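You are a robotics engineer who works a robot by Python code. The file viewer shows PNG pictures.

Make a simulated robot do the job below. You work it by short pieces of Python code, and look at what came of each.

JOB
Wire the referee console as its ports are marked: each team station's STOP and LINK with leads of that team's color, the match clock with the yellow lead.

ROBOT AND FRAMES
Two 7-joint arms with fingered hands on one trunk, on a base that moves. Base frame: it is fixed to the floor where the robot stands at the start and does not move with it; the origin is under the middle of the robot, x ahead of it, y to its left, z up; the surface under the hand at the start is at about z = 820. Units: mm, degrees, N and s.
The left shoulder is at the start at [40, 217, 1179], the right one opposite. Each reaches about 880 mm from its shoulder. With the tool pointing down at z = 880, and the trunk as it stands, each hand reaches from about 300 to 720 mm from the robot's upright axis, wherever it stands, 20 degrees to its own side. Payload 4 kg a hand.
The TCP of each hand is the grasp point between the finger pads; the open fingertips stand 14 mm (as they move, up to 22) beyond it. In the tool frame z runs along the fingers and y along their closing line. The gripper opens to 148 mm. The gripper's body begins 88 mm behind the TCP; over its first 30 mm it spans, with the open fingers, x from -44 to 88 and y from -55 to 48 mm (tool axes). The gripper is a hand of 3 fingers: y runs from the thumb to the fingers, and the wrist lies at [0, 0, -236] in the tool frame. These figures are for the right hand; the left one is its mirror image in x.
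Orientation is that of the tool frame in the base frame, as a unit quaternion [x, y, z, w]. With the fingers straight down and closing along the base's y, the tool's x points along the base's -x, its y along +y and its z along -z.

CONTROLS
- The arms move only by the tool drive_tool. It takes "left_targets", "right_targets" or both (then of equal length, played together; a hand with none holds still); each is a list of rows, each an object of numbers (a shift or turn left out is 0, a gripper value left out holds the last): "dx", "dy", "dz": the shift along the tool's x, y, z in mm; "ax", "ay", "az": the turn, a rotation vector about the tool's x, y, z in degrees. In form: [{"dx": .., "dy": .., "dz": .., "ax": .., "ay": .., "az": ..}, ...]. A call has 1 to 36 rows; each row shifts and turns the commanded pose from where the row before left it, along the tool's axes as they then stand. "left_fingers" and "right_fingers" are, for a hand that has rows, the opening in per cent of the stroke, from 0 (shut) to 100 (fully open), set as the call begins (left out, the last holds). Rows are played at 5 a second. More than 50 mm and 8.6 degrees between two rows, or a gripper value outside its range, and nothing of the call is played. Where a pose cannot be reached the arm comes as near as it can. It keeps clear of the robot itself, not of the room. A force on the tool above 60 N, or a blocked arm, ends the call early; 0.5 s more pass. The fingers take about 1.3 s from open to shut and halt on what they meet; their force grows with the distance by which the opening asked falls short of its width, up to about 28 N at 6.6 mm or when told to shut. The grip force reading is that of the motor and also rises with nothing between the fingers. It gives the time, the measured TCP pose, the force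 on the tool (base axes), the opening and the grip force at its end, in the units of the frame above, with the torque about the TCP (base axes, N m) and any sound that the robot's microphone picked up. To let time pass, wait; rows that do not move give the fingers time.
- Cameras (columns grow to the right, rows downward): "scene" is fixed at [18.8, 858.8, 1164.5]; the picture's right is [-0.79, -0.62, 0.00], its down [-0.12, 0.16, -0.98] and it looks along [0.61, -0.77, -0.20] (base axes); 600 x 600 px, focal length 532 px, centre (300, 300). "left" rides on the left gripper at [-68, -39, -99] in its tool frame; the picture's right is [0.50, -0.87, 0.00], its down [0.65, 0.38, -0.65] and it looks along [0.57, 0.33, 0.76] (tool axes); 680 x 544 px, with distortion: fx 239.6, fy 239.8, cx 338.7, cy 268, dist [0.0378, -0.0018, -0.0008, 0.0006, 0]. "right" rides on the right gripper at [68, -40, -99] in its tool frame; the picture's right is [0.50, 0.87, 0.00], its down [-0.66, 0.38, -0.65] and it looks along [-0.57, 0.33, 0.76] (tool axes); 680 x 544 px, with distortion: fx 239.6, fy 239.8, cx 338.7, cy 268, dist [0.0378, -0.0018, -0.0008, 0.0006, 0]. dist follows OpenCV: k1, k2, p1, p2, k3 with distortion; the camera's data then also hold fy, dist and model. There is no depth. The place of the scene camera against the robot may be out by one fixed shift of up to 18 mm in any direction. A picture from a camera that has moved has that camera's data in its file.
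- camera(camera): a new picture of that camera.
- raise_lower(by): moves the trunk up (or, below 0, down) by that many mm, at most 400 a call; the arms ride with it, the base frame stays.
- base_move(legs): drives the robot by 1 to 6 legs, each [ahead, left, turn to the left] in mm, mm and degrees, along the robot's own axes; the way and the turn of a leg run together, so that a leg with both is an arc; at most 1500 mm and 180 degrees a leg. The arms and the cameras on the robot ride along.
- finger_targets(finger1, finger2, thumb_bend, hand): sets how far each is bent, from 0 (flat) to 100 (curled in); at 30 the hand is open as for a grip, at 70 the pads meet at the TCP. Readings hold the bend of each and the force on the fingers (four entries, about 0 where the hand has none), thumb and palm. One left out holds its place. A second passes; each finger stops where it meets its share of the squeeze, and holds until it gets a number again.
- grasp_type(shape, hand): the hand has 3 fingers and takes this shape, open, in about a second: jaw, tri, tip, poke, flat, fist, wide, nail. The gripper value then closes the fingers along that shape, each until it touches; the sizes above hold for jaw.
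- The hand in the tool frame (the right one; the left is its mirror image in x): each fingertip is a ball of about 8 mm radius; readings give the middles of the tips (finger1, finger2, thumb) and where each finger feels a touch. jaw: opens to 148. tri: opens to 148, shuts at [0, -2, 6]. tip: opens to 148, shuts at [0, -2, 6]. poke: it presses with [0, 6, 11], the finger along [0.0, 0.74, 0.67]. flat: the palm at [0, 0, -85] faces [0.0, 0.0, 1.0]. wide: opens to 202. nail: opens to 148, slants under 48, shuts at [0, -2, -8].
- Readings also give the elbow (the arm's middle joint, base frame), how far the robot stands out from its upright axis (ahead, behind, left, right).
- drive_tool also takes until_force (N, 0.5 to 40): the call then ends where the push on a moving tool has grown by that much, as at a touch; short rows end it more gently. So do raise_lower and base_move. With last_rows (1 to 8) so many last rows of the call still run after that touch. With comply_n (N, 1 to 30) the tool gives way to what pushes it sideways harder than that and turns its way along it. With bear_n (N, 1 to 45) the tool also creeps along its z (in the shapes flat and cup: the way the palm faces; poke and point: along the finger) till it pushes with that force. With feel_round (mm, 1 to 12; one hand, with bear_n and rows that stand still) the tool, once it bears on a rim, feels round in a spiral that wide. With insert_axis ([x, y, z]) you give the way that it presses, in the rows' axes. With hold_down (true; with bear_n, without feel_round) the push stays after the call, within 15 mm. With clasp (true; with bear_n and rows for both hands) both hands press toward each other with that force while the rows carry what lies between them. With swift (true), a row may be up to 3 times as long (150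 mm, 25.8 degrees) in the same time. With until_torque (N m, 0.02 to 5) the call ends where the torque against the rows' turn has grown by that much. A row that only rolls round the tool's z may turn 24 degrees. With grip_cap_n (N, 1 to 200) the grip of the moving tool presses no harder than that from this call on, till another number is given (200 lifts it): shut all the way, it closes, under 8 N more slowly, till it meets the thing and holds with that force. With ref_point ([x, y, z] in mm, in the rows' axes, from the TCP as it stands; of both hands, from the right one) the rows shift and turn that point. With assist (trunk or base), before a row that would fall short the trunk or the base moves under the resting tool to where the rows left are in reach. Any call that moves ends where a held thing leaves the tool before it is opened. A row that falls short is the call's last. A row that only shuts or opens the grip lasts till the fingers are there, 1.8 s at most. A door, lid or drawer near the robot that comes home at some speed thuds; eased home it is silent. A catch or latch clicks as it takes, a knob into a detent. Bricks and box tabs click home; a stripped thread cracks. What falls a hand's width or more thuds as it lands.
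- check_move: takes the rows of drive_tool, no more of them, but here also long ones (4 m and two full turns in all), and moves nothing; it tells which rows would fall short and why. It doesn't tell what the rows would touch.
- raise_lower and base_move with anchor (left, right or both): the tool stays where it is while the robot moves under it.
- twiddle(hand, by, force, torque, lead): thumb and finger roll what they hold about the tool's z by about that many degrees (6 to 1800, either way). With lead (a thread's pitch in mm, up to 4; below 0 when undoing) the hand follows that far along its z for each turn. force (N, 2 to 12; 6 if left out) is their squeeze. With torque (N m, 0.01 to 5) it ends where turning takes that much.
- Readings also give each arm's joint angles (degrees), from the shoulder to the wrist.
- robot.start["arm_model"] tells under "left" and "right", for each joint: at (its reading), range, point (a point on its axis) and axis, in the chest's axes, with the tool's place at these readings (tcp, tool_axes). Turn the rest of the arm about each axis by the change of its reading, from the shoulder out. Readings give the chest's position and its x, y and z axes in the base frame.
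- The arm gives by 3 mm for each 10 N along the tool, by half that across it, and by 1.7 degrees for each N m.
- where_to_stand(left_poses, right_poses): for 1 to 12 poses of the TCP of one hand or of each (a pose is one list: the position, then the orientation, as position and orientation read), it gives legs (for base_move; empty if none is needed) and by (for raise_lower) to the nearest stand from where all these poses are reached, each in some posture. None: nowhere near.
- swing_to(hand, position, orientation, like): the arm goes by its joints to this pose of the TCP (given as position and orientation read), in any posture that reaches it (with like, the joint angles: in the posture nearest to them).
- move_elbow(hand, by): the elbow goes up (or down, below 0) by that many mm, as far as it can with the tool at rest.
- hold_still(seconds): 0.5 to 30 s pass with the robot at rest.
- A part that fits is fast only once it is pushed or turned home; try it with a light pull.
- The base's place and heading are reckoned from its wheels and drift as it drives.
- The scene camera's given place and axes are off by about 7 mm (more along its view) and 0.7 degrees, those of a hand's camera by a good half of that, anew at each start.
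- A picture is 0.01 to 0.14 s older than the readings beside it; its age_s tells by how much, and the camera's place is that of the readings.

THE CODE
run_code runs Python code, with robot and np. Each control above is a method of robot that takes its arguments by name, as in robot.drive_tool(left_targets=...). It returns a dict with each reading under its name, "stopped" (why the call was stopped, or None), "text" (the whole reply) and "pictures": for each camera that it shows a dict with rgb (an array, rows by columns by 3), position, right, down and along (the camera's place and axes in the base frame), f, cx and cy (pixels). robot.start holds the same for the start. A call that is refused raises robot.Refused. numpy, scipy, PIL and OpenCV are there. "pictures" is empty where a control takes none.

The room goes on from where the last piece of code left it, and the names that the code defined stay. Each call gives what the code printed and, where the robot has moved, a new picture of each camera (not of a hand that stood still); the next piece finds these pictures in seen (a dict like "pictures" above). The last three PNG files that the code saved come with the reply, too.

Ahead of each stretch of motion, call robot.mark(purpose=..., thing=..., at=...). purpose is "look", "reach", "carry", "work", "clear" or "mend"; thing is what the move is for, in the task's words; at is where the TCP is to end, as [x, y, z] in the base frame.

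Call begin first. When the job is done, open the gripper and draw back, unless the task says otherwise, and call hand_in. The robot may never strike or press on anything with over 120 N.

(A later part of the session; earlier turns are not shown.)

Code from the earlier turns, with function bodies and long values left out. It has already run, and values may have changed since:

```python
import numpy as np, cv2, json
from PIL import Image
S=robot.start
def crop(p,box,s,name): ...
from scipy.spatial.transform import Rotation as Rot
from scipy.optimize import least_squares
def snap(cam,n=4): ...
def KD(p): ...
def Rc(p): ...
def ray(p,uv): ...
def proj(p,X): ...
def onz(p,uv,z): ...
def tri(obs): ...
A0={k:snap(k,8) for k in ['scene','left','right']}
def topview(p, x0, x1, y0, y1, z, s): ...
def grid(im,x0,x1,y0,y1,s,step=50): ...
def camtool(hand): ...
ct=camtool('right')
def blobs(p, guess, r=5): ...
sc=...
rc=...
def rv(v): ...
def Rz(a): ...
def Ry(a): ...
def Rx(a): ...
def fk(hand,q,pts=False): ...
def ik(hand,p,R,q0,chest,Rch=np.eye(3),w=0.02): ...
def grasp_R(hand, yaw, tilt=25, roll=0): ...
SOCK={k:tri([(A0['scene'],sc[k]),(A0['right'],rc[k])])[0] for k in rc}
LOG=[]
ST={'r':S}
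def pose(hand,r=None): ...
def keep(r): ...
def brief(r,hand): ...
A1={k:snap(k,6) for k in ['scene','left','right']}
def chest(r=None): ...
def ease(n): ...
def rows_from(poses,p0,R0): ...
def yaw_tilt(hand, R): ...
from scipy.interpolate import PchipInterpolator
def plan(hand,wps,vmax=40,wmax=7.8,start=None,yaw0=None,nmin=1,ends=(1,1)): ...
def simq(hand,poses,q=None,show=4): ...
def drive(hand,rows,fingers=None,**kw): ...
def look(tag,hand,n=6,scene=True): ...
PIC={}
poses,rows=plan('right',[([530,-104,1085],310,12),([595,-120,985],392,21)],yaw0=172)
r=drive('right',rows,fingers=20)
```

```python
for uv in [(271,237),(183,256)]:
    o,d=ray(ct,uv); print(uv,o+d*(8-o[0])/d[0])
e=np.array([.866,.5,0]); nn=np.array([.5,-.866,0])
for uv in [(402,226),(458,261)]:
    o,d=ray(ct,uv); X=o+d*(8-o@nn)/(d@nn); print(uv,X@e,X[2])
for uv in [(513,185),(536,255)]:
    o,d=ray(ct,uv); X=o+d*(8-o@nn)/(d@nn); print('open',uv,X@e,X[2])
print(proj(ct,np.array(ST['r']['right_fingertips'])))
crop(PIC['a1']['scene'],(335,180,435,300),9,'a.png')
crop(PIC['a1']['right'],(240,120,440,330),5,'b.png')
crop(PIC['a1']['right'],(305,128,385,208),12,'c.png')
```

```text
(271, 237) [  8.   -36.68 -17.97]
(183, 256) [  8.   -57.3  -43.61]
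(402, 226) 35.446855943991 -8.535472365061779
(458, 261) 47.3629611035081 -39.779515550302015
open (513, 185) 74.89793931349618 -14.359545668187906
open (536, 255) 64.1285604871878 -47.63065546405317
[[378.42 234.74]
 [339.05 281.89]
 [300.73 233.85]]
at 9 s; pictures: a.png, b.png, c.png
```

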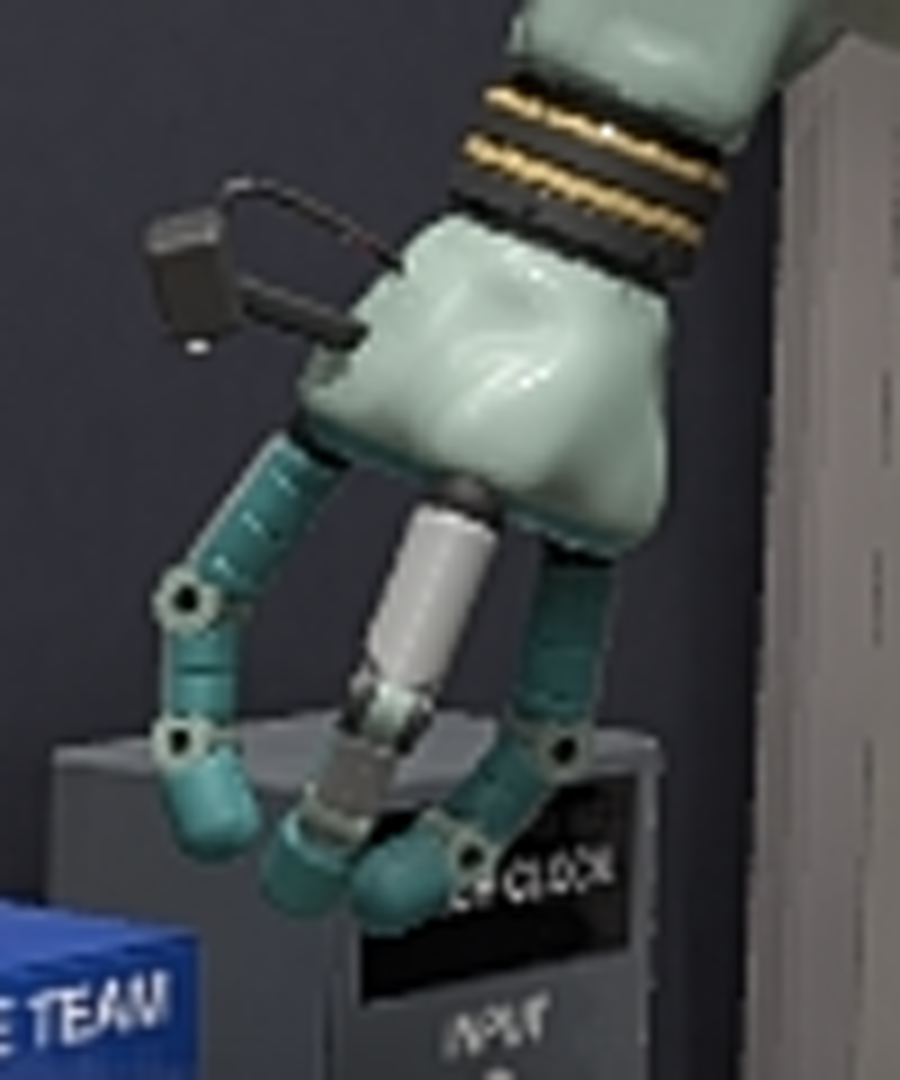

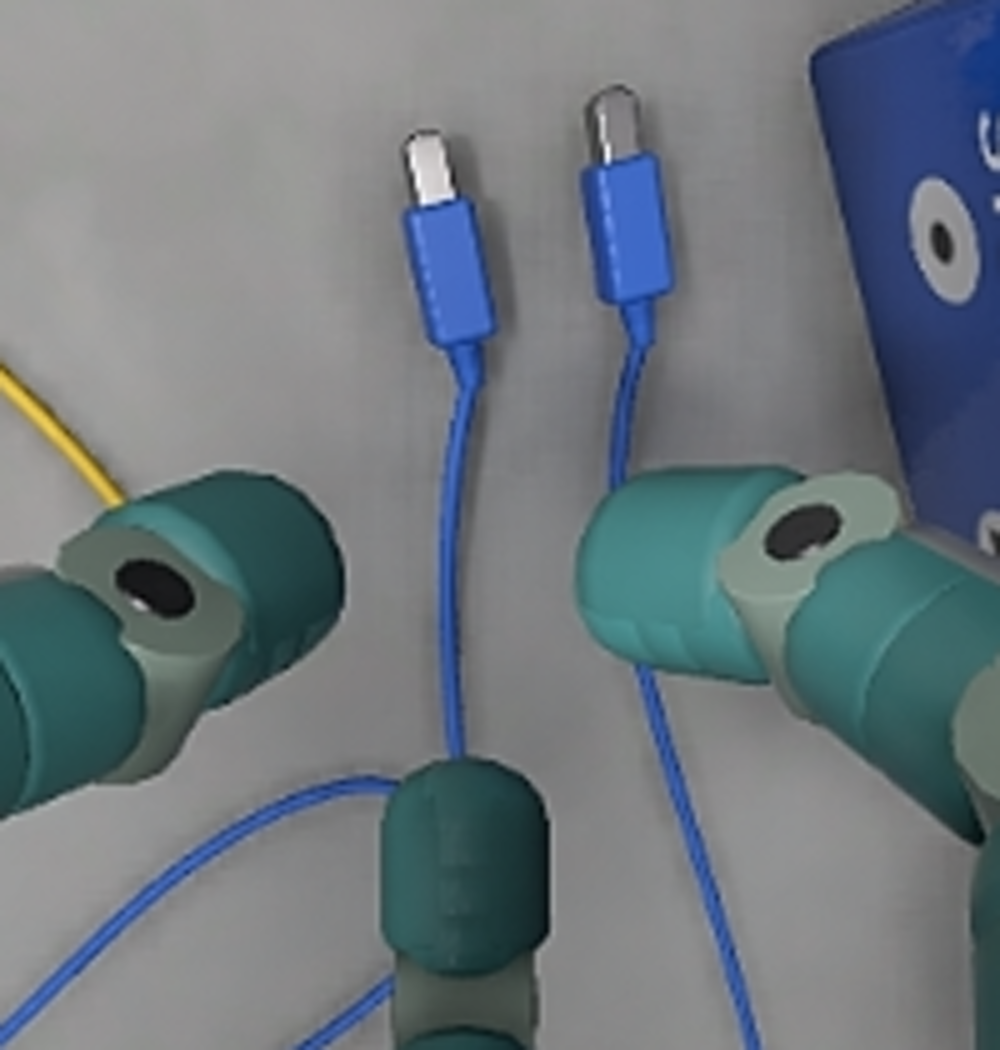

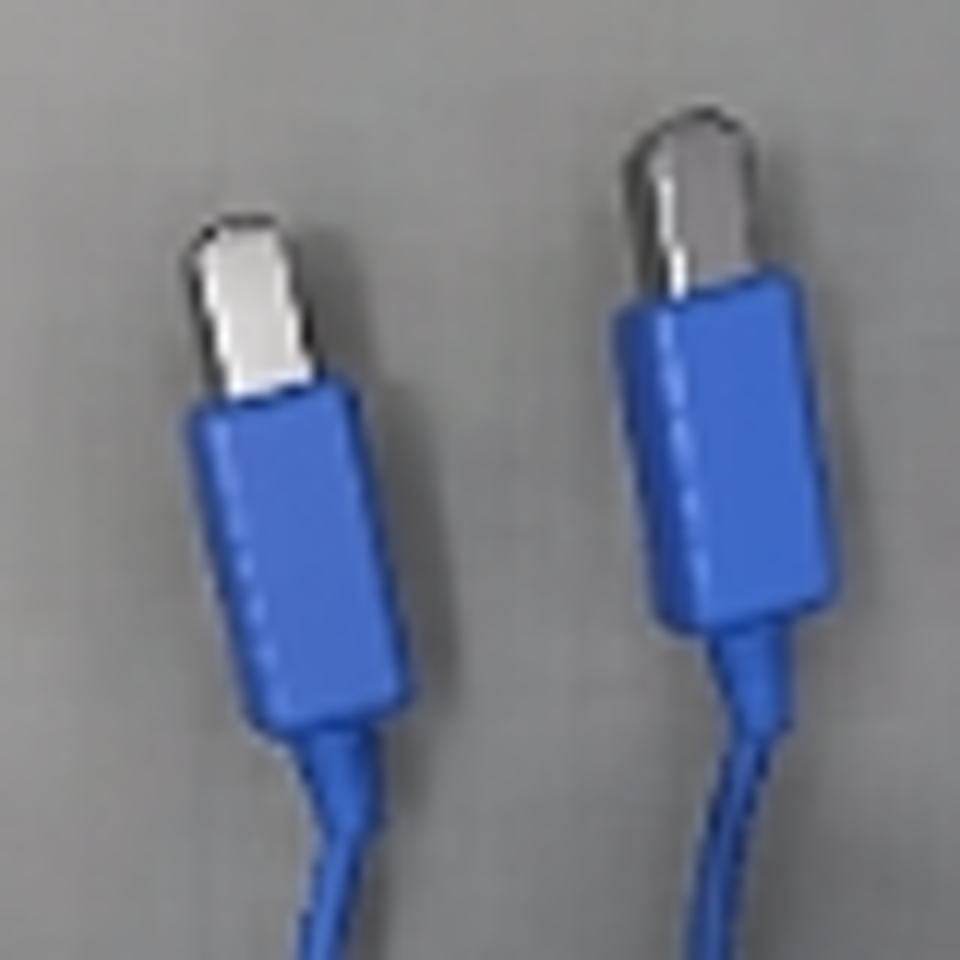

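```python
def sheet(items,name,half=10,s=12,cols=6):
    """items: (picture, (u,v), label): tiles centred on uv, with a cross at it"""
    tiles=[]
    for p,uv,lab in items:
        M=np.array([[s,0,-(uv[0]-half)*s],[0,s,-(uv[1]-half)*s]],float)
        t=cv2.warpAffine(p['rgb'],M,(2*half*s,2*half*s),flags=cv2.INTER_CUBIC)
        c=half*s
        for k in range(-half,half+1,2):
            cv2.line(t,(c+k*s,0),(c+k*s,4),(0,255,0),1); cv2.line(t,(0,c+k*s),(4,c+k*s),(0,255,0),1)
        cv2.line(t,(c-5,c),(c+5,c),(0,255,0),1); cv2.line(t,(c,c-5),(c,c+5),(0,255,0),1)
        cv2.putText(t,lab,(6,2*c-6),0,0.45,(255,255,0),1); tiles.append(t)
    while len(tiles)%cols: tiles.append(np.zeros_like(tiles[0]))
    Image.fromarray(np.vstack([np.hstack(tiles[i:i+cols]) for i in range(0,len(tiles),cols)])).save(name)
def disc(p,uv,r=8,thr=None):
    """centre of the light socket ring near uv, by a filled-mask centroid on an enlarged crop"""
    s=6; M=np.array([[s,0,-(uv[0]-r)*s],[0,s,-(uv[1]-r)*s]],float)
    t=cv2.warpAffine(p['rgb'],M,(2*r*s,2*r*s),flags=cv2.INTER_CUBIC).astype(float).min(2)
    th=thr or (np.percentile(t,20)+np.percentile(t,96))/2
    m=(t>th).astype(np.uint8); cs,_=cv2.findContours(m,cv2.RETR_EXTERNAL,cv2.CHAIN_APPROX_NONE)
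    cs=[cv2.convexHull(c) for c in cs if len(c)>20]
    c=max(cs,key=lambda c:cv2.pointPolygonTest(c,(r*s,r*s),True))
    mo=cv2.moments(c); return np.array([mo['m10']/mo['m00']/s+uv[0]-r,mo['m01']/mo['m00']/s+uv[1]-r])
OBS={}  # (tag,cam)->{name:uv}
V={('start','scene'):A0['scene'],('start','right'):A0['right'],('base1','right'):A1['right'],('a1','right'):PIC['a1']['right'],('start','left'):A0['left'],('base1','left'):A1['left']}
OBS[('start','scene')]={k:disc(A0['scene'],sc[k],r=12 if k in('RL','RS') else 9) for k in sc}
OBS[('start','right')]={k:disc(A0['right'],rc[k],r=8) for k in rc}
g1=dict(RL=(448,337),RS=(432,330),cRS=(394,314.5),cRL=(375.5,307.5),cC=(356,299.5),cBL=(335,291.5),cBS=(313,283),BS=(255,260),BL=(223.5,247.5))
OBS[('base1','right')]={k:disc(A1['right'],g1[k],r=8) for k in g1}
OBS[('a1','right')]={'BS':disc(PIC['a1']['right'],(428.5,168),r=16)}
OBS[('base1','left')]={'RS':disc(A1['left'],(150,104),r=13),'RL':disc(A1['left'],(117,136),r=13),'cRS':disc(A1['left'],(233,19),r=14)}
sheet([(V[k],uv,k[0]+k[1][0]+' '+n) for k in OBS for n,uv in OBS[k].items()],'a.png',half=12,s=7,cols=8)
crop(A1['right'],(170,190,330,330),8,'b.png')
crop(PIC['a1']['right'],(360,0,640,240),5,'c.png')
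```

```text
at 9 s; pictures: a.png, b.png, c.png
```

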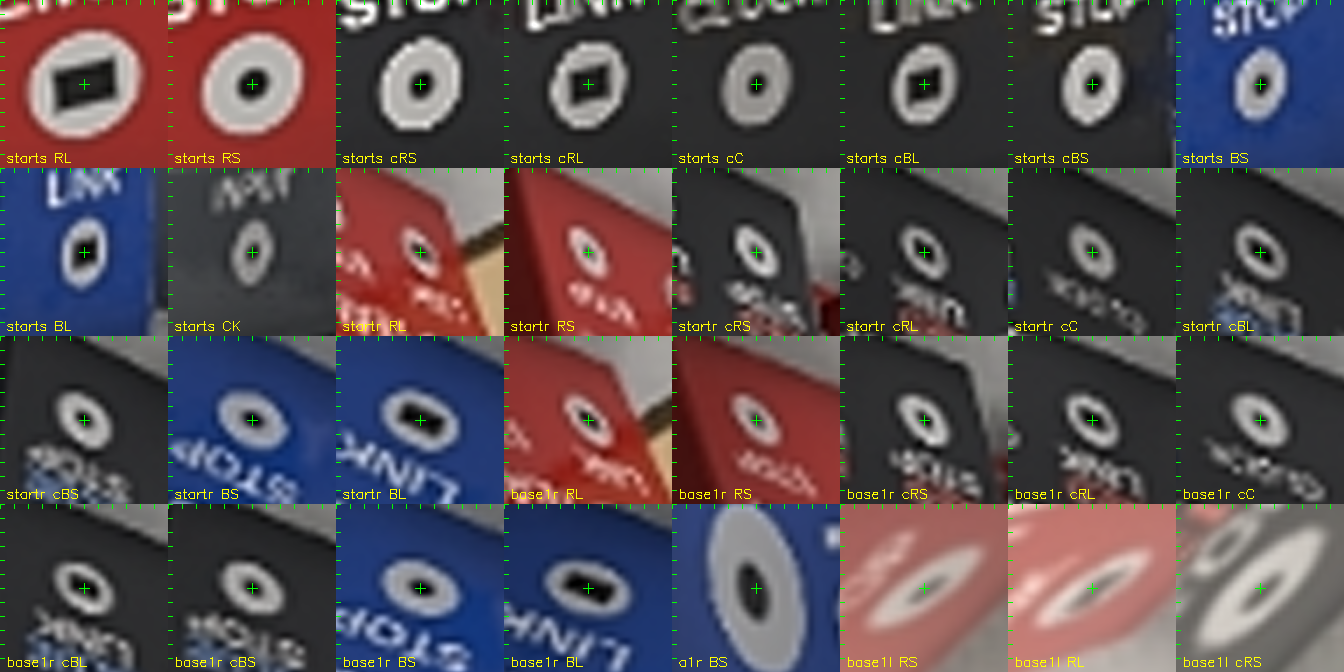

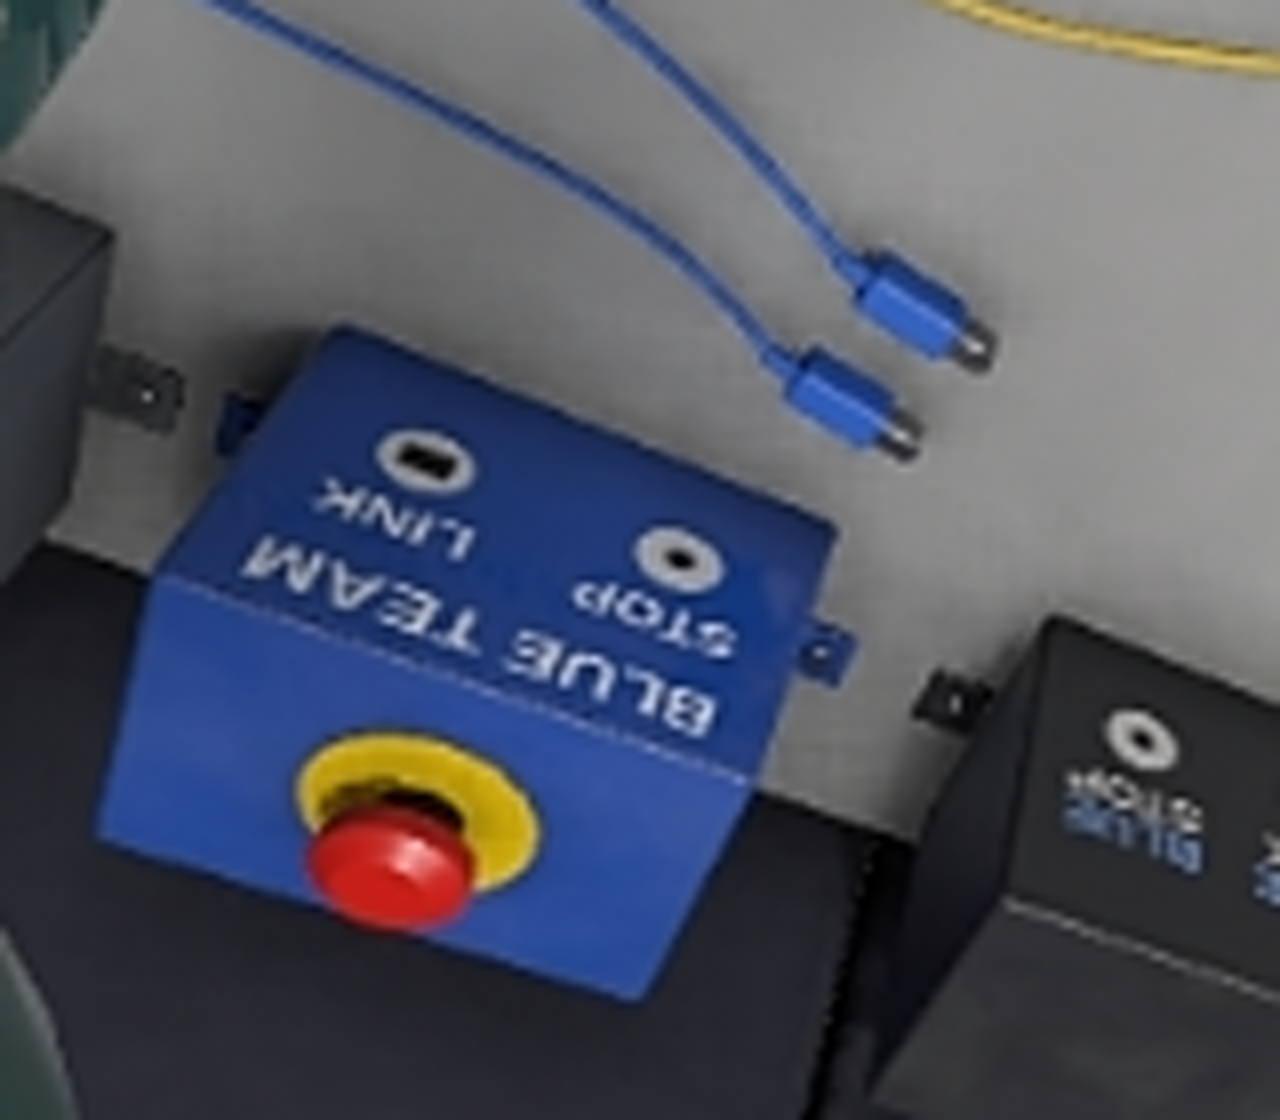

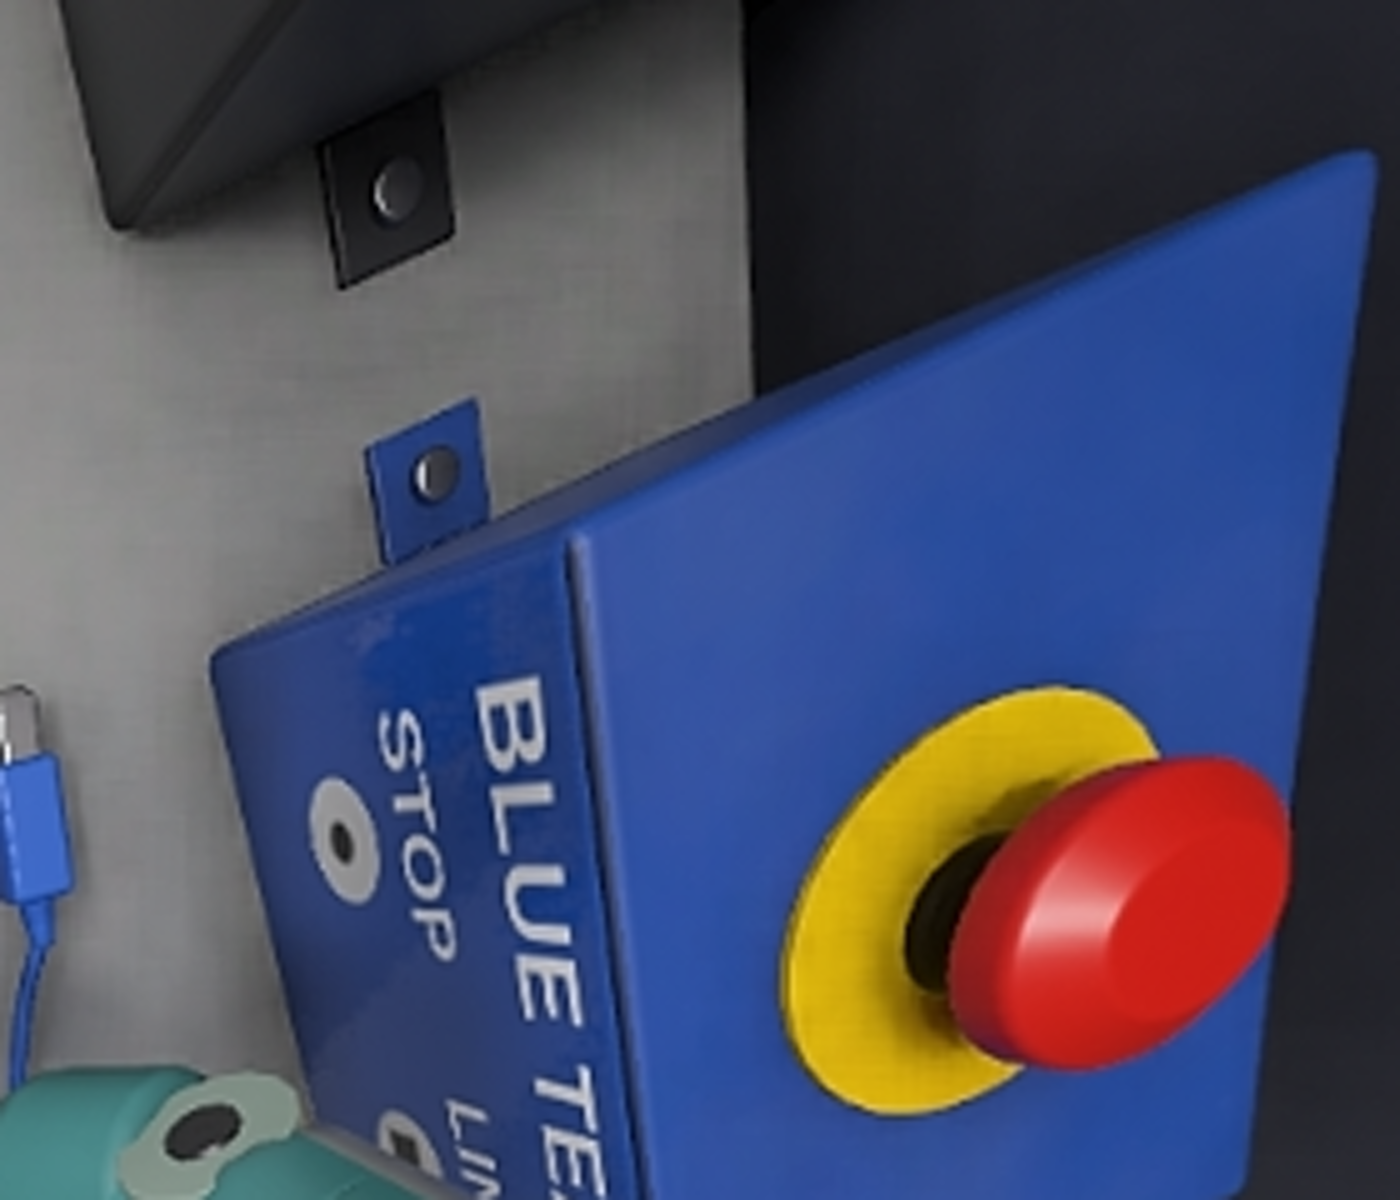

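```python
def cp(o,s,x,y): return np.array([o[0]+(x+.5)/s-.5,o[1]+(y+.5)/s-.5])
pa=PIC['a1']['right']
for nm,(x,y) in dict(front=(275,395),rear=(337,722),tip=(240,215),front2=(712,290),rear2=(755,618)).items():
    print(nm,onz(pa,cp((305,128),12,x,y),831))
X,res=tri([(pa,cp((305,128),12,302,560)),(A1['right'],cp((170,190),8,912,305))]); print(X,res)
ZT=820.
FM=np.array([0,4.5,6.])
def grasp_pose(hand,C,yaw,w,tilt=35,roll=5,gap=0,zt=None):
    sg=-1 if hand=='right' else 1      # side of the two fingers (+1 = plug's left)
    R=grasp_R(hand,yaw,tilt,sg*roll)
    M=np.array([C[0],C[1],(zt or ZT)+8+7.8*np.sin(np.radians(tilt))])+Rz(yaw)@[0,sg*(w/2+8+gap),0]
    return M-R@FM,R,sg*roll
P,R,ro=grasp_pose('right',[635,-110],72,15,gap=2); print(P)
poses,rows=plan('right',[(P+[-8,-4,80],425,32,ro),(P+[0,0,40],432,35,ro),(P,432,35,ro)],yaw0=392)
simq('right',poses,show=2)
print(robot.check_move(right_targets=rows)['text'])
```

```text
front [631.94 -84.3  831.  ]
rear [ 623.19 -109.9   831.  ]
tip [636.34 -71.17 831.  ]
front2 [669.51 -96.2  831.  ]
rear2 [ 660.89 -121.82  831.  ]
[ 627.1  -100.9   838.42] [array([2.88, 4.05]), array([2.24, 0.37])]
[ 645.91 -117.16  836.98]
0 [ 598. -122.  984.] [ 102.   42. -104.  102. -109.   72.  -94.] 0.0
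2 [ 618. -122.  963.] [  98.   43. -103.   97. -104.   65. -113.] 0.0
4 [ 636. -121.  923.] [  89.   43.  -99.   87.  -94.   59. -139.] 0.0
6 [ 646. -117.  858.] [  79.   39.  -95.   75.  -85.   58. -163.] 0.0
7 [ 646. -117.  837.] [  76.   38.  -94.   73.  -84.   57. -164.] 0.0
every row is in reach
right fingertips at the last pose, as now bent (base frame): [[663.0, -101.0, 845.0], [655.0, -133.0, 822.0], [627.0, -107.0, 831.0]]
at 9 s; pictures: scene
```

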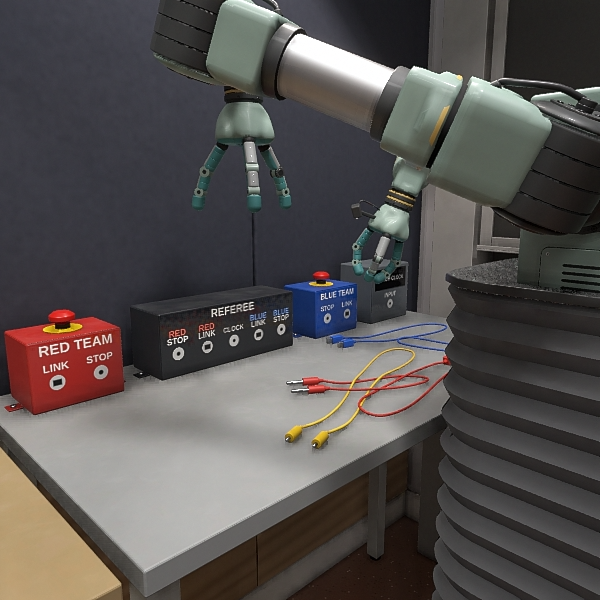

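```python
P,R,ro=grasp_pose('right',[631,-106],71,15,gap=2)
poses,rows=plan('right',[(P+[-6,-3,90],422,32,ro),(P+[0,0,45],431,35,ro)],yaw0=392)
r=drive('right',rows)
r=keep(robot.finger_targets(finger1=70,finger2=70,thumb_bend=57,hand='right')); brief(r,'right')
p=look('a2','right')
crop(p,(200,100,500,380),4,'a.png')
crop(PIC['a2']['scene'],(280,230,420,370),8,'b.png')
```

```text
t 11.9 stopped None
   right_position [643.9, -111.5, 882.2]
   right_orientation [0.766, 0.567, 0.269, -0.142]
   right_ft_force [-0.1, 0.6, 0.3]
   right_mean force [0.39, -0.13, -0.28]
   right_torque [0.02, 0.01, 0.02]
   right_width 23.7
   right_grasp_force 0.0
   right_shape fingers
   right_bend [69.0, 69.0, 56.0]
   right_finger forces [0.0, 0.0, 0.0, 0.0, 0.0, 0.1]
   right_fingertips [[8.0, 3.4, 6.2], [-8.0, 4.2, 6.5], [0.2, -33.6, 5.6]]
   right_joint angles [82.3, 40.8, -95.8, 80.1, -85.7, 58.1, -157.6]
   right_elbow [334.4, -355.4, 1136.8]
  + left_mean force [0.18, -0.19, -0.07]
at 12 s; pictures: scene, right, a.png, b.png
```

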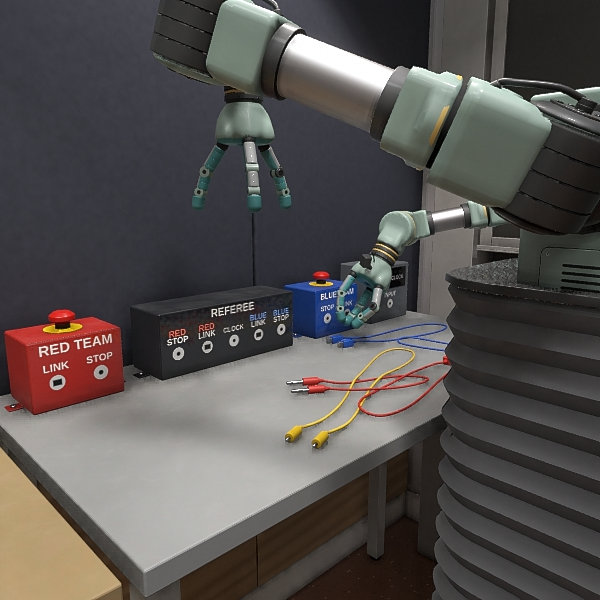

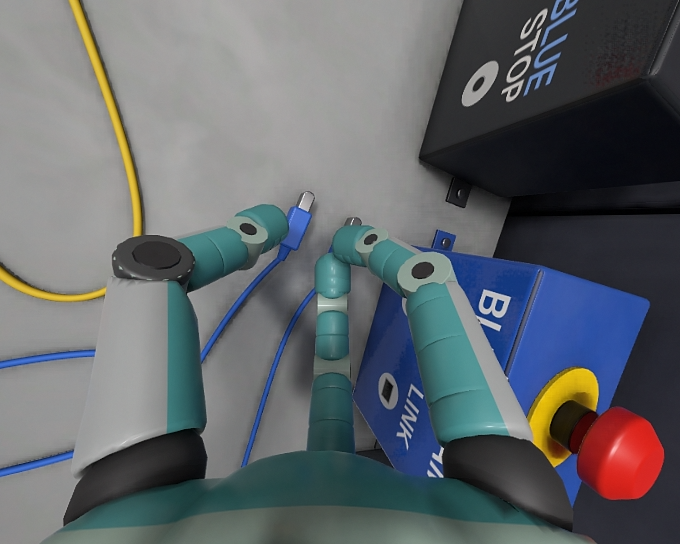

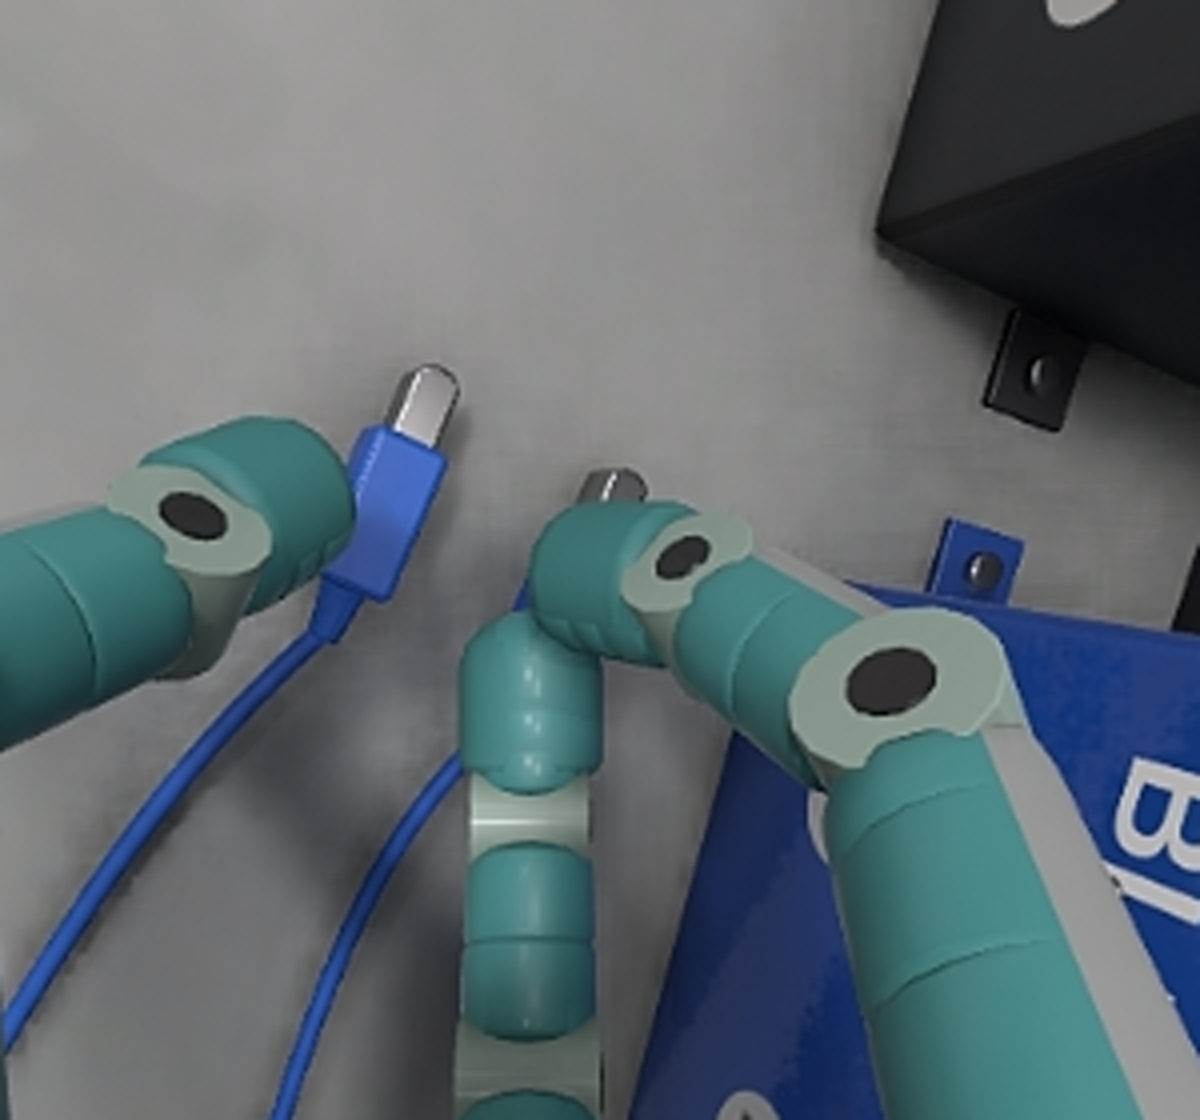

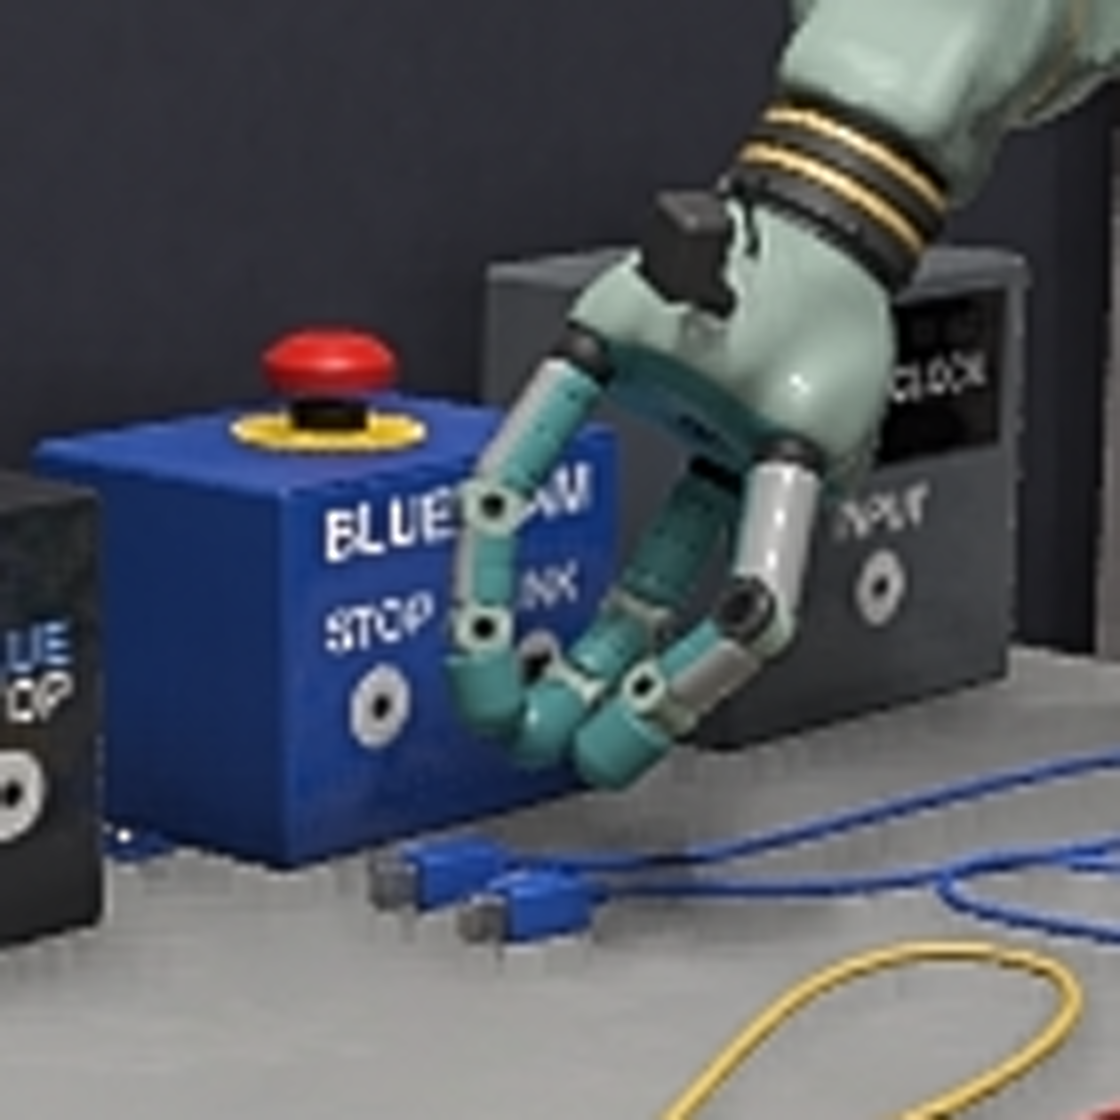

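```python
V[('a2','right')]=PIC['a2']['right']
TP={(t,h):(p,R) for t,h,_,p,R in LOG}
for k in TP:
    p,R=TP[k]; c=V[k]; print(k,R.T@(c['position']-p),Rot.from_matrix(R.T@Rc(c)).as_rotvec()*57.2958)
o=OBS[('a1','right')]
o.update(scC=cp((360,0),5,398,189),scB=cp((360,0),5,436,473),cBFR=cp((360,0),5,110,231),bBFL=cp((360,0),5,208,655),bTFL=cp((360,0),5,570,530),bTBL=cp((360,0),5,1378,146),
         pl1=cp((305,128),12,302,560),pl2=cp((305,128),12,725,455))
o=OBS[('base1','right')]
o.update(scC=cp((170,190),8,953,700),scB=cp((170,190),8,824,654),cBFR=cp((170,190),8,1052,615),bBFL=cp((170,190),8,838,524),bTFL=cp((170,190),8,757,782),bTBL=cp((170,190),8,641,1003),
         pl1=cp((170,190),8,912,305),pl2=cp((170,190),8,842,397))
OBS[('a2','right')]=dict(scC=cp((200,100),4,1043,375),scB=cp((200,100),4,985,570),cBFR=cp((200,100),4,875,236),cBS=disc(V[('a2','right')],(479,83),r=32),BL=disc(V[('a2','right')],(388,390),r=24),bTBL=np.array([650.,299]),bTFL=np.array([540.,266]),pl1=cp((200,100),4,385,514))
OBS[('start','scene')].update(pl1=cp((320,325),8,222,146),pl2=cp((320,325),8,135,112))
sheet([(V[k],uv,k[0]+k[1][0]+' '+n) for k in [('a1','right'),('base1','right'),('a2','right')] for n,uv in OBS[k].items() if not(k[0]=='base1' and n in g1)],'a.png',half=12,s=7,cols=8)
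```

```text
('start', 'left') [-68.8 -38.1 -99.6] [-36.95  21.37 -57.31]
('start', 'right') [ 68.82 -39.74 -98.8 ] [-37.01 -21.48  57.29]
('base1', 'left') [-70.8  -40.19 -97.85] [-37.08  21.44 -57.29]
('base1', 'right') [ 68.02 -40.51 -97.82] [-36.98 -21.36  57.3 ]
('a1', 'right') [ 69.22 -39.8  -98.31] [-37.01 -21.57  57.2 ]
('a2', 'right') [ 67.86 -40.17 -99.31] [-36.95 -21.42  57.34]
at 12 s; pictures: a.png
```

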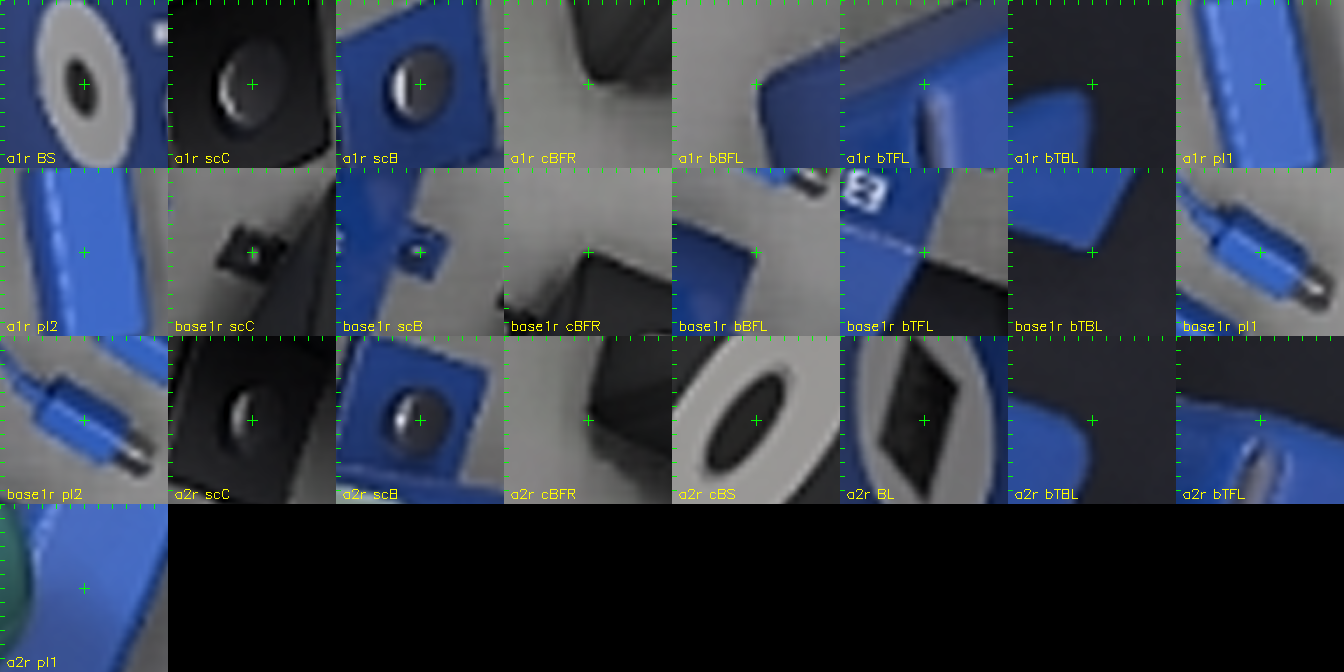

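```python
def hole(p,uv,r=8):
    s=6; M=np.array([[s,0,-(uv[0]-r)*s],[0,s,-(uv[1]-r)*s]],float)
    t=cv2.warpAffine(p['rgb'],M,(2*r*s,2*r*s),flags=cv2.INTER_CUBIC).astype(float).min(2)
    th=(t[r*s-6:r*s+6,r*s-6:r*s+6].min()+np.percentile(t,90))/2
    n,lab=cv2.connectedComponents((t<th).astype(np.uint8)); k=lab[r*s,r*s]
    ys,xs=np.nonzero(lab==k); return np.array([xs.mean()/s+uv[0]-r,ys.mean()/s+uv[1]-r])
for k,n,r_ in [(('a1','right'),'BS',8),(('a2','right'),'cBS',12),(('a2','right'),'BL',14)]:
    h=hole(V[k],OBS[k][n],r_); print(h-OBS[k][n]); OBS[k][n]=h
rr=robot.camera(camera='right'); print([k for k in rr]); print(rr.get('right_position'),rr['pictures']['right']['position'])
NOM={'right':(np.array([68.3,-39.8,-99.]),rv(np.radians([-36.98,-21.44,57.3]))),'left':(np.array([-68.3,-39.3,-99.]),rv(np.radians([-36.98,21.44,-57.3])))}
CAL={'right':np.zeros(6),'left':np.zeros(6),'scene':np.zeros(6)}   # shift (camera axes, mm), turn (deg)
def fix(p,cam,c=None,extra=None):
    c=CAL[cam] if c is None else c
    R=Rc(p); q=dict(p); pos=np.array(p['position'])+R@c[:3]; R2=R@rv(np.radians(c[3:]))
    if extra is not None:
        pos=rv(np.radians(extra[3:]))@pos+extra[:3]; R2=rv(np.radians(extra[3:]))@R2
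    q['position']=pos; q['right'],q['down'],q['along']=R2.T
    return q
SIG={'cBFR':1.2,'bBFL':1.2,'bTFL':1.5,'bTBL':1.5,'pl1':.7,'pl2':.7,'scC':.6,'scB':.6}
ORDER=['RL','RS','cRS','cRL','cC','cBL','cBS','BS','BL','CK']
PTS={}
def BA(verbose=True,extra=None,psig=(0.4,0.05)):
    keys=list(OBS); names=sorted({n for k in keys for n in OBS[k]})
    names=[n for n in names if n in ORDER or sum(n in OBS[k] for k in keys)>1]
    X0=[]
    for n in names:
        X0.append(PTS[n] if n in PTS else SOCK[n] if n in SOCK else tri([(V[k],OBS[k][n]) for k in keys if n in OBS[k]])[0])
    hk=[k for k in keys if k[1]!='scene']
    x0=np.r_[CAL['right'],CAL['left'],CAL['scene'],np.zeros(3),np.zeros(6*len(hk)),np.ravel(X0)]
    def un(x):
        c={'right':x[:6],'left':x[6:12],'scene':x[12:18]}
        return c,x[18:21],x[21:21+6*len(hk)].reshape(-1,6),dict(zip(names,x[21+6*len(hk):].reshape(-1,3)))
    def f(x,show=False):
        c,od,dv,X=un(x); res=[]
        for k in keys:
            cc=c[k[1]]+(dv[hk.index(k)] if k in hk else 0)
            q=fix(V[k],k[1],cc,np.r_[od[:2],0,0,0,od[2]] if k[0]=='start' and k[1]!='scene' else None)
            ns=[n for n in OBS[k] if n in X]
            e=proj(q,np.array([X[n] for n in ns]))-np.array([OBS[k][n] for n in ns])
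            if show: print(k,{n:tuple(np.round(a,1).tolist()) for n,a in zip(ns,e) if np.abs(a).max()>.5})
            res.append((e/np.array([SIG.get(n,.25) for n in ns])[:,None]).ravel())
        for h in('right','left'): res.append(c[h]/[2.5,2.5,2.5,.3,.3,.3])
        res.append(c['scene']/[10,10,12,.5,.5,.5]); res.append(od/[3,3,.4]); res.append((dv/([psig[0]]*3+[psig[1]]*3)).ravel())
        Sx=np.array([X[n] for n in ORDER]); res.append((Sx[:9,2]-Sx[:9,2].mean())/.4)
        d=Sx[0]-Sx[8]; nn=np.array([d[1],-d[0],0])/np.linalg.norm(d[:2]); u=Sx@nn; res.append((u-u.mean())/([1.]*9+[3]))
        cs=Sx[2:7]; res.append(((cs[:-2]-2*cs[1:-1]+cs[2:])/.1).ravel())
        if extra: res.append(extra(c,X))
        return np.concatenate(res)
    r=least_squares(f,x0,loss='soft_l1',f_scale=2)
    c,od,dv,X=un(r.x); cov=np.linalg.inv(r.jac.T@r.jac); sd=np.sqrt(np.diag(cov))
    if verbose:
        f(r.x,True); print('cost',r.cost,len(r.fun)-len(r.x))
        for i,h in enumerate(c): print(h,c[h],'+-',sd[6*i:6*i+6])
        print('odo',od); print(dict(zip(hk,dv.round(2).tolist())))
        sx=un(sd)[3]
        for n in ORDER+[n for n in names if n not in ORDER]: print(n,X[n],'+-',sx[n])
    for h in c: CAL[h]=c[h].copy()
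    PTS.update(X); return X
X=BA()
```

```text
[-0.46  0.5 ]
[-1.56  0.49]
[-0.76 -0.51]
['stopped', 'text', 'taken', 'pictures']
None [595.5 -96.9 998.5]
('start', 'scene') {'pl1': (-0.8, -0.1), 'pl2': (-0.7, -0.0)}
('start', 'right') {}
('base1', 'right') {'scC': (-0.3, 0.9), 'scB': (-0.6, 0.6)}
('a1', 'right') {'cBFR': (0.6, 0.2), 'pl1': (0.6, -0.4)}
('base1', 'left') {}
('a2', 'right') {'cBFR': (-0.2, -0.5), 'bTBL': (-0.0, 0.5), 'pl1': (-0.9, 0.0)}
cost 11.641031566938832 90
right [ 3.26  0.36 -1.09  0.06  0.46 -0.13] +- [1.32 1.12 1.71 0.11 0.17 0.18]
left [ 0.35 -2.65 -1.85  0.32  0.07  0.01] +- [1.57 2.21 1.96 0.28 0.24 0.23]
scene [ 3.16  6.45 -3.39 -0.11  0.22 -0.04] +- [5.71 6.22 5.12 0.3  0.27 0.29]
odo [-0.81  0.75 -0.17]
{('start', 'right'): [0.02, -0.03, 0.03, 0.01, -0.0, 0.0], ('base1', 'right'): [0.08, 0.1, -0.02, -0.01, 0.01, -0.02], ('a1', 'right'): [0.21, 0.02, -0.01, -0.0, 0.01, 0.01], ('base1', 'left'): [0.01, -0.06, -0.04, 0.01, 0.0, 0.0], ('a2', 'right'): [-0.24, -0.07, -0.03, 0.01, -0.02, 0.0]}
RL [797.3  473.51 866.36] +- [2.37 2.   1.75]
RS [788.04 404.46 866.4 ] +- [2.13 1.74 1.75]
cRS [768.69 259.12 866.37] +- [1.68 1.31 1.76]
cRL [760.22 195.75 866.36] +- [1.43 1.17 1.74]
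cC [751.73 132.38 866.34] +- [1.2  1.06 1.73]
cBL [743.24  69.01 866.31] +- [1.02 0.97 1.72]
cBS [734.74   5.63 866.27] +- [0.91 0.91 1.72]
BS [ 715.24 -140.09  866.3 ] +- [0.85 0.84 1.75]
BL [ 705.94 -209.74  866.41] +- [1.05 0.91 1.75]
CK [ 682.73 -383.41  866.34] +- [2.36 4.11 2.11]
bBFL [ 722.8  -101.65  821.53] +- [ 4.93  1.63 10.15]
bTBL [ 827.46 -115.44  935.41] +- [2.25 1.4  2.01]
bTFL [ 722.83 -101.77  933.7 ] +- [1.8  1.08 2.18]
cBFR [731.72 -29.97 823.01] +- [2.62 1.36 4.36]
pl1 [633.04 -99.29 829.32] +- [0.87 0.77 2.33]
pl2 [ 669.73 -110.9   830.04] +- [1.13 0.97 2.41]
scB [776.8  -95.45 825.9 ] +- [2.25 0.99 3.13]
scC [784.39 -49.79 823.74] +- [2.07 0.97 2.82]
at 12 s; pictures: none, as the robot has not moved
```

```python
def toolpose(p,hand):
    t,Rn=NOM[hand]; R=Rc(p)@Rn.T; return np.array(p['position'])-R@t,R
def camT(hand,p=None,c=None):
    t,Rn=NOM[hand]; q=dict(position=t,right=Rn[:,0],down=Rn[:,1],along=Rn[:,2],f=239.6,fy=239.8,cx=338.7,cy=268,dist=np.array([0.0378,-0.0018,-0.0008,0.0006,0]))
    if p is not None: q['rgb']=p['rgb']
    return fix(q,hand,c)
def ball(q,X,r):
    d=X-q['position']; D=np.linalg.norm(d); d=d/D; a=np.cross(d,[0.3,0.5,0.8]); a/=np.linalg.norm(a); b=np.cross(d,a)
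    t=np.linspace(0,2*np.pi,40); return X+r*(np.outer(np.cos(t),a)+np.outer(np.sin(t),b))
def overlay(q,lines,box,s,name=None,cols=None):
    x0,y0,x1,y1=[int(round(b)) for b in box]
    M=np.array([[s,0,-x0*s],[0,s,-y0*s]],float)
    im=cv2.warpAffine(q['rgb'],M,(int((x1-x0)*s),int((y1-y0)*s)),flags=cv2.INTER_CUBIC)
    for i,l in enumerate(lines):
        uv=(proj(q,l)-[x0,y0])*s
        cv2.polylines(im,[np.round(uv*16).astype(np.int32)],False,(cols[i] if cols else (255,255,0)),1,cv2.LINE_AA,4)
    if name: Image.fromarray(im).save(name)
    return im
def boxlines(T,x0,x1,w,h):
    p,R=T; c=[np.array([x,y*w/2,z*h/2]) for x in(x0,x1) for y,z in((1,1),(1,-1),(-1,-1),(-1,1))]
    E=[[0,1,2,3,0],[4,5,6,7,4],[0,4],[1,5],[2,6],[3,7]]
    return [np.array([p+R@c[i] for i in e]) for e in E]
def linklines(T,w=15,h=13,l=27,nw=11,nh=8,nl=13): return boxlines(T,-l,0,w,h)+boxlines(T,0,nl,nw,nh)
ims=[]
for tag in('a1','a2'):
    q=camT('right',PIC[tag]['right']); tips=np.array(PIC[tag]['r']['right_fingertips'])
    ims.append(overlay(q,[ball(q,t,8) for t in tips],(235,190,415,320),6))
Image.fromarray(np.vstack(ims)).save('a.png')
Rp=Rz(71); T=(PTS['pl1']+Rp@[13.5,0,0],Rp); T2=(PTS['pl2']+Rp@[13.5,0,0],Rp)
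ims=[]
for k,hf in((('a2','right'),40),(('a1','right'),32),(('base1','right'),16),(('start','scene'),16)):
    q=fix(V[k],k[1]); c=proj(q,T[0]-Rp@[6,0,0])[0]
    ims.append(overlay(q,linklines(T),(round(c[0])-hf,round(c[1])-hf,round(c[0])+hf,round(c[1])+hf),320//hf))
Image.fromarray(np.vstack([np.hstack(ims[:2]),np.hstack(ims[2:])])).save('b.png')
```

```text
at 12 s; pictures: a.png, b.png
```

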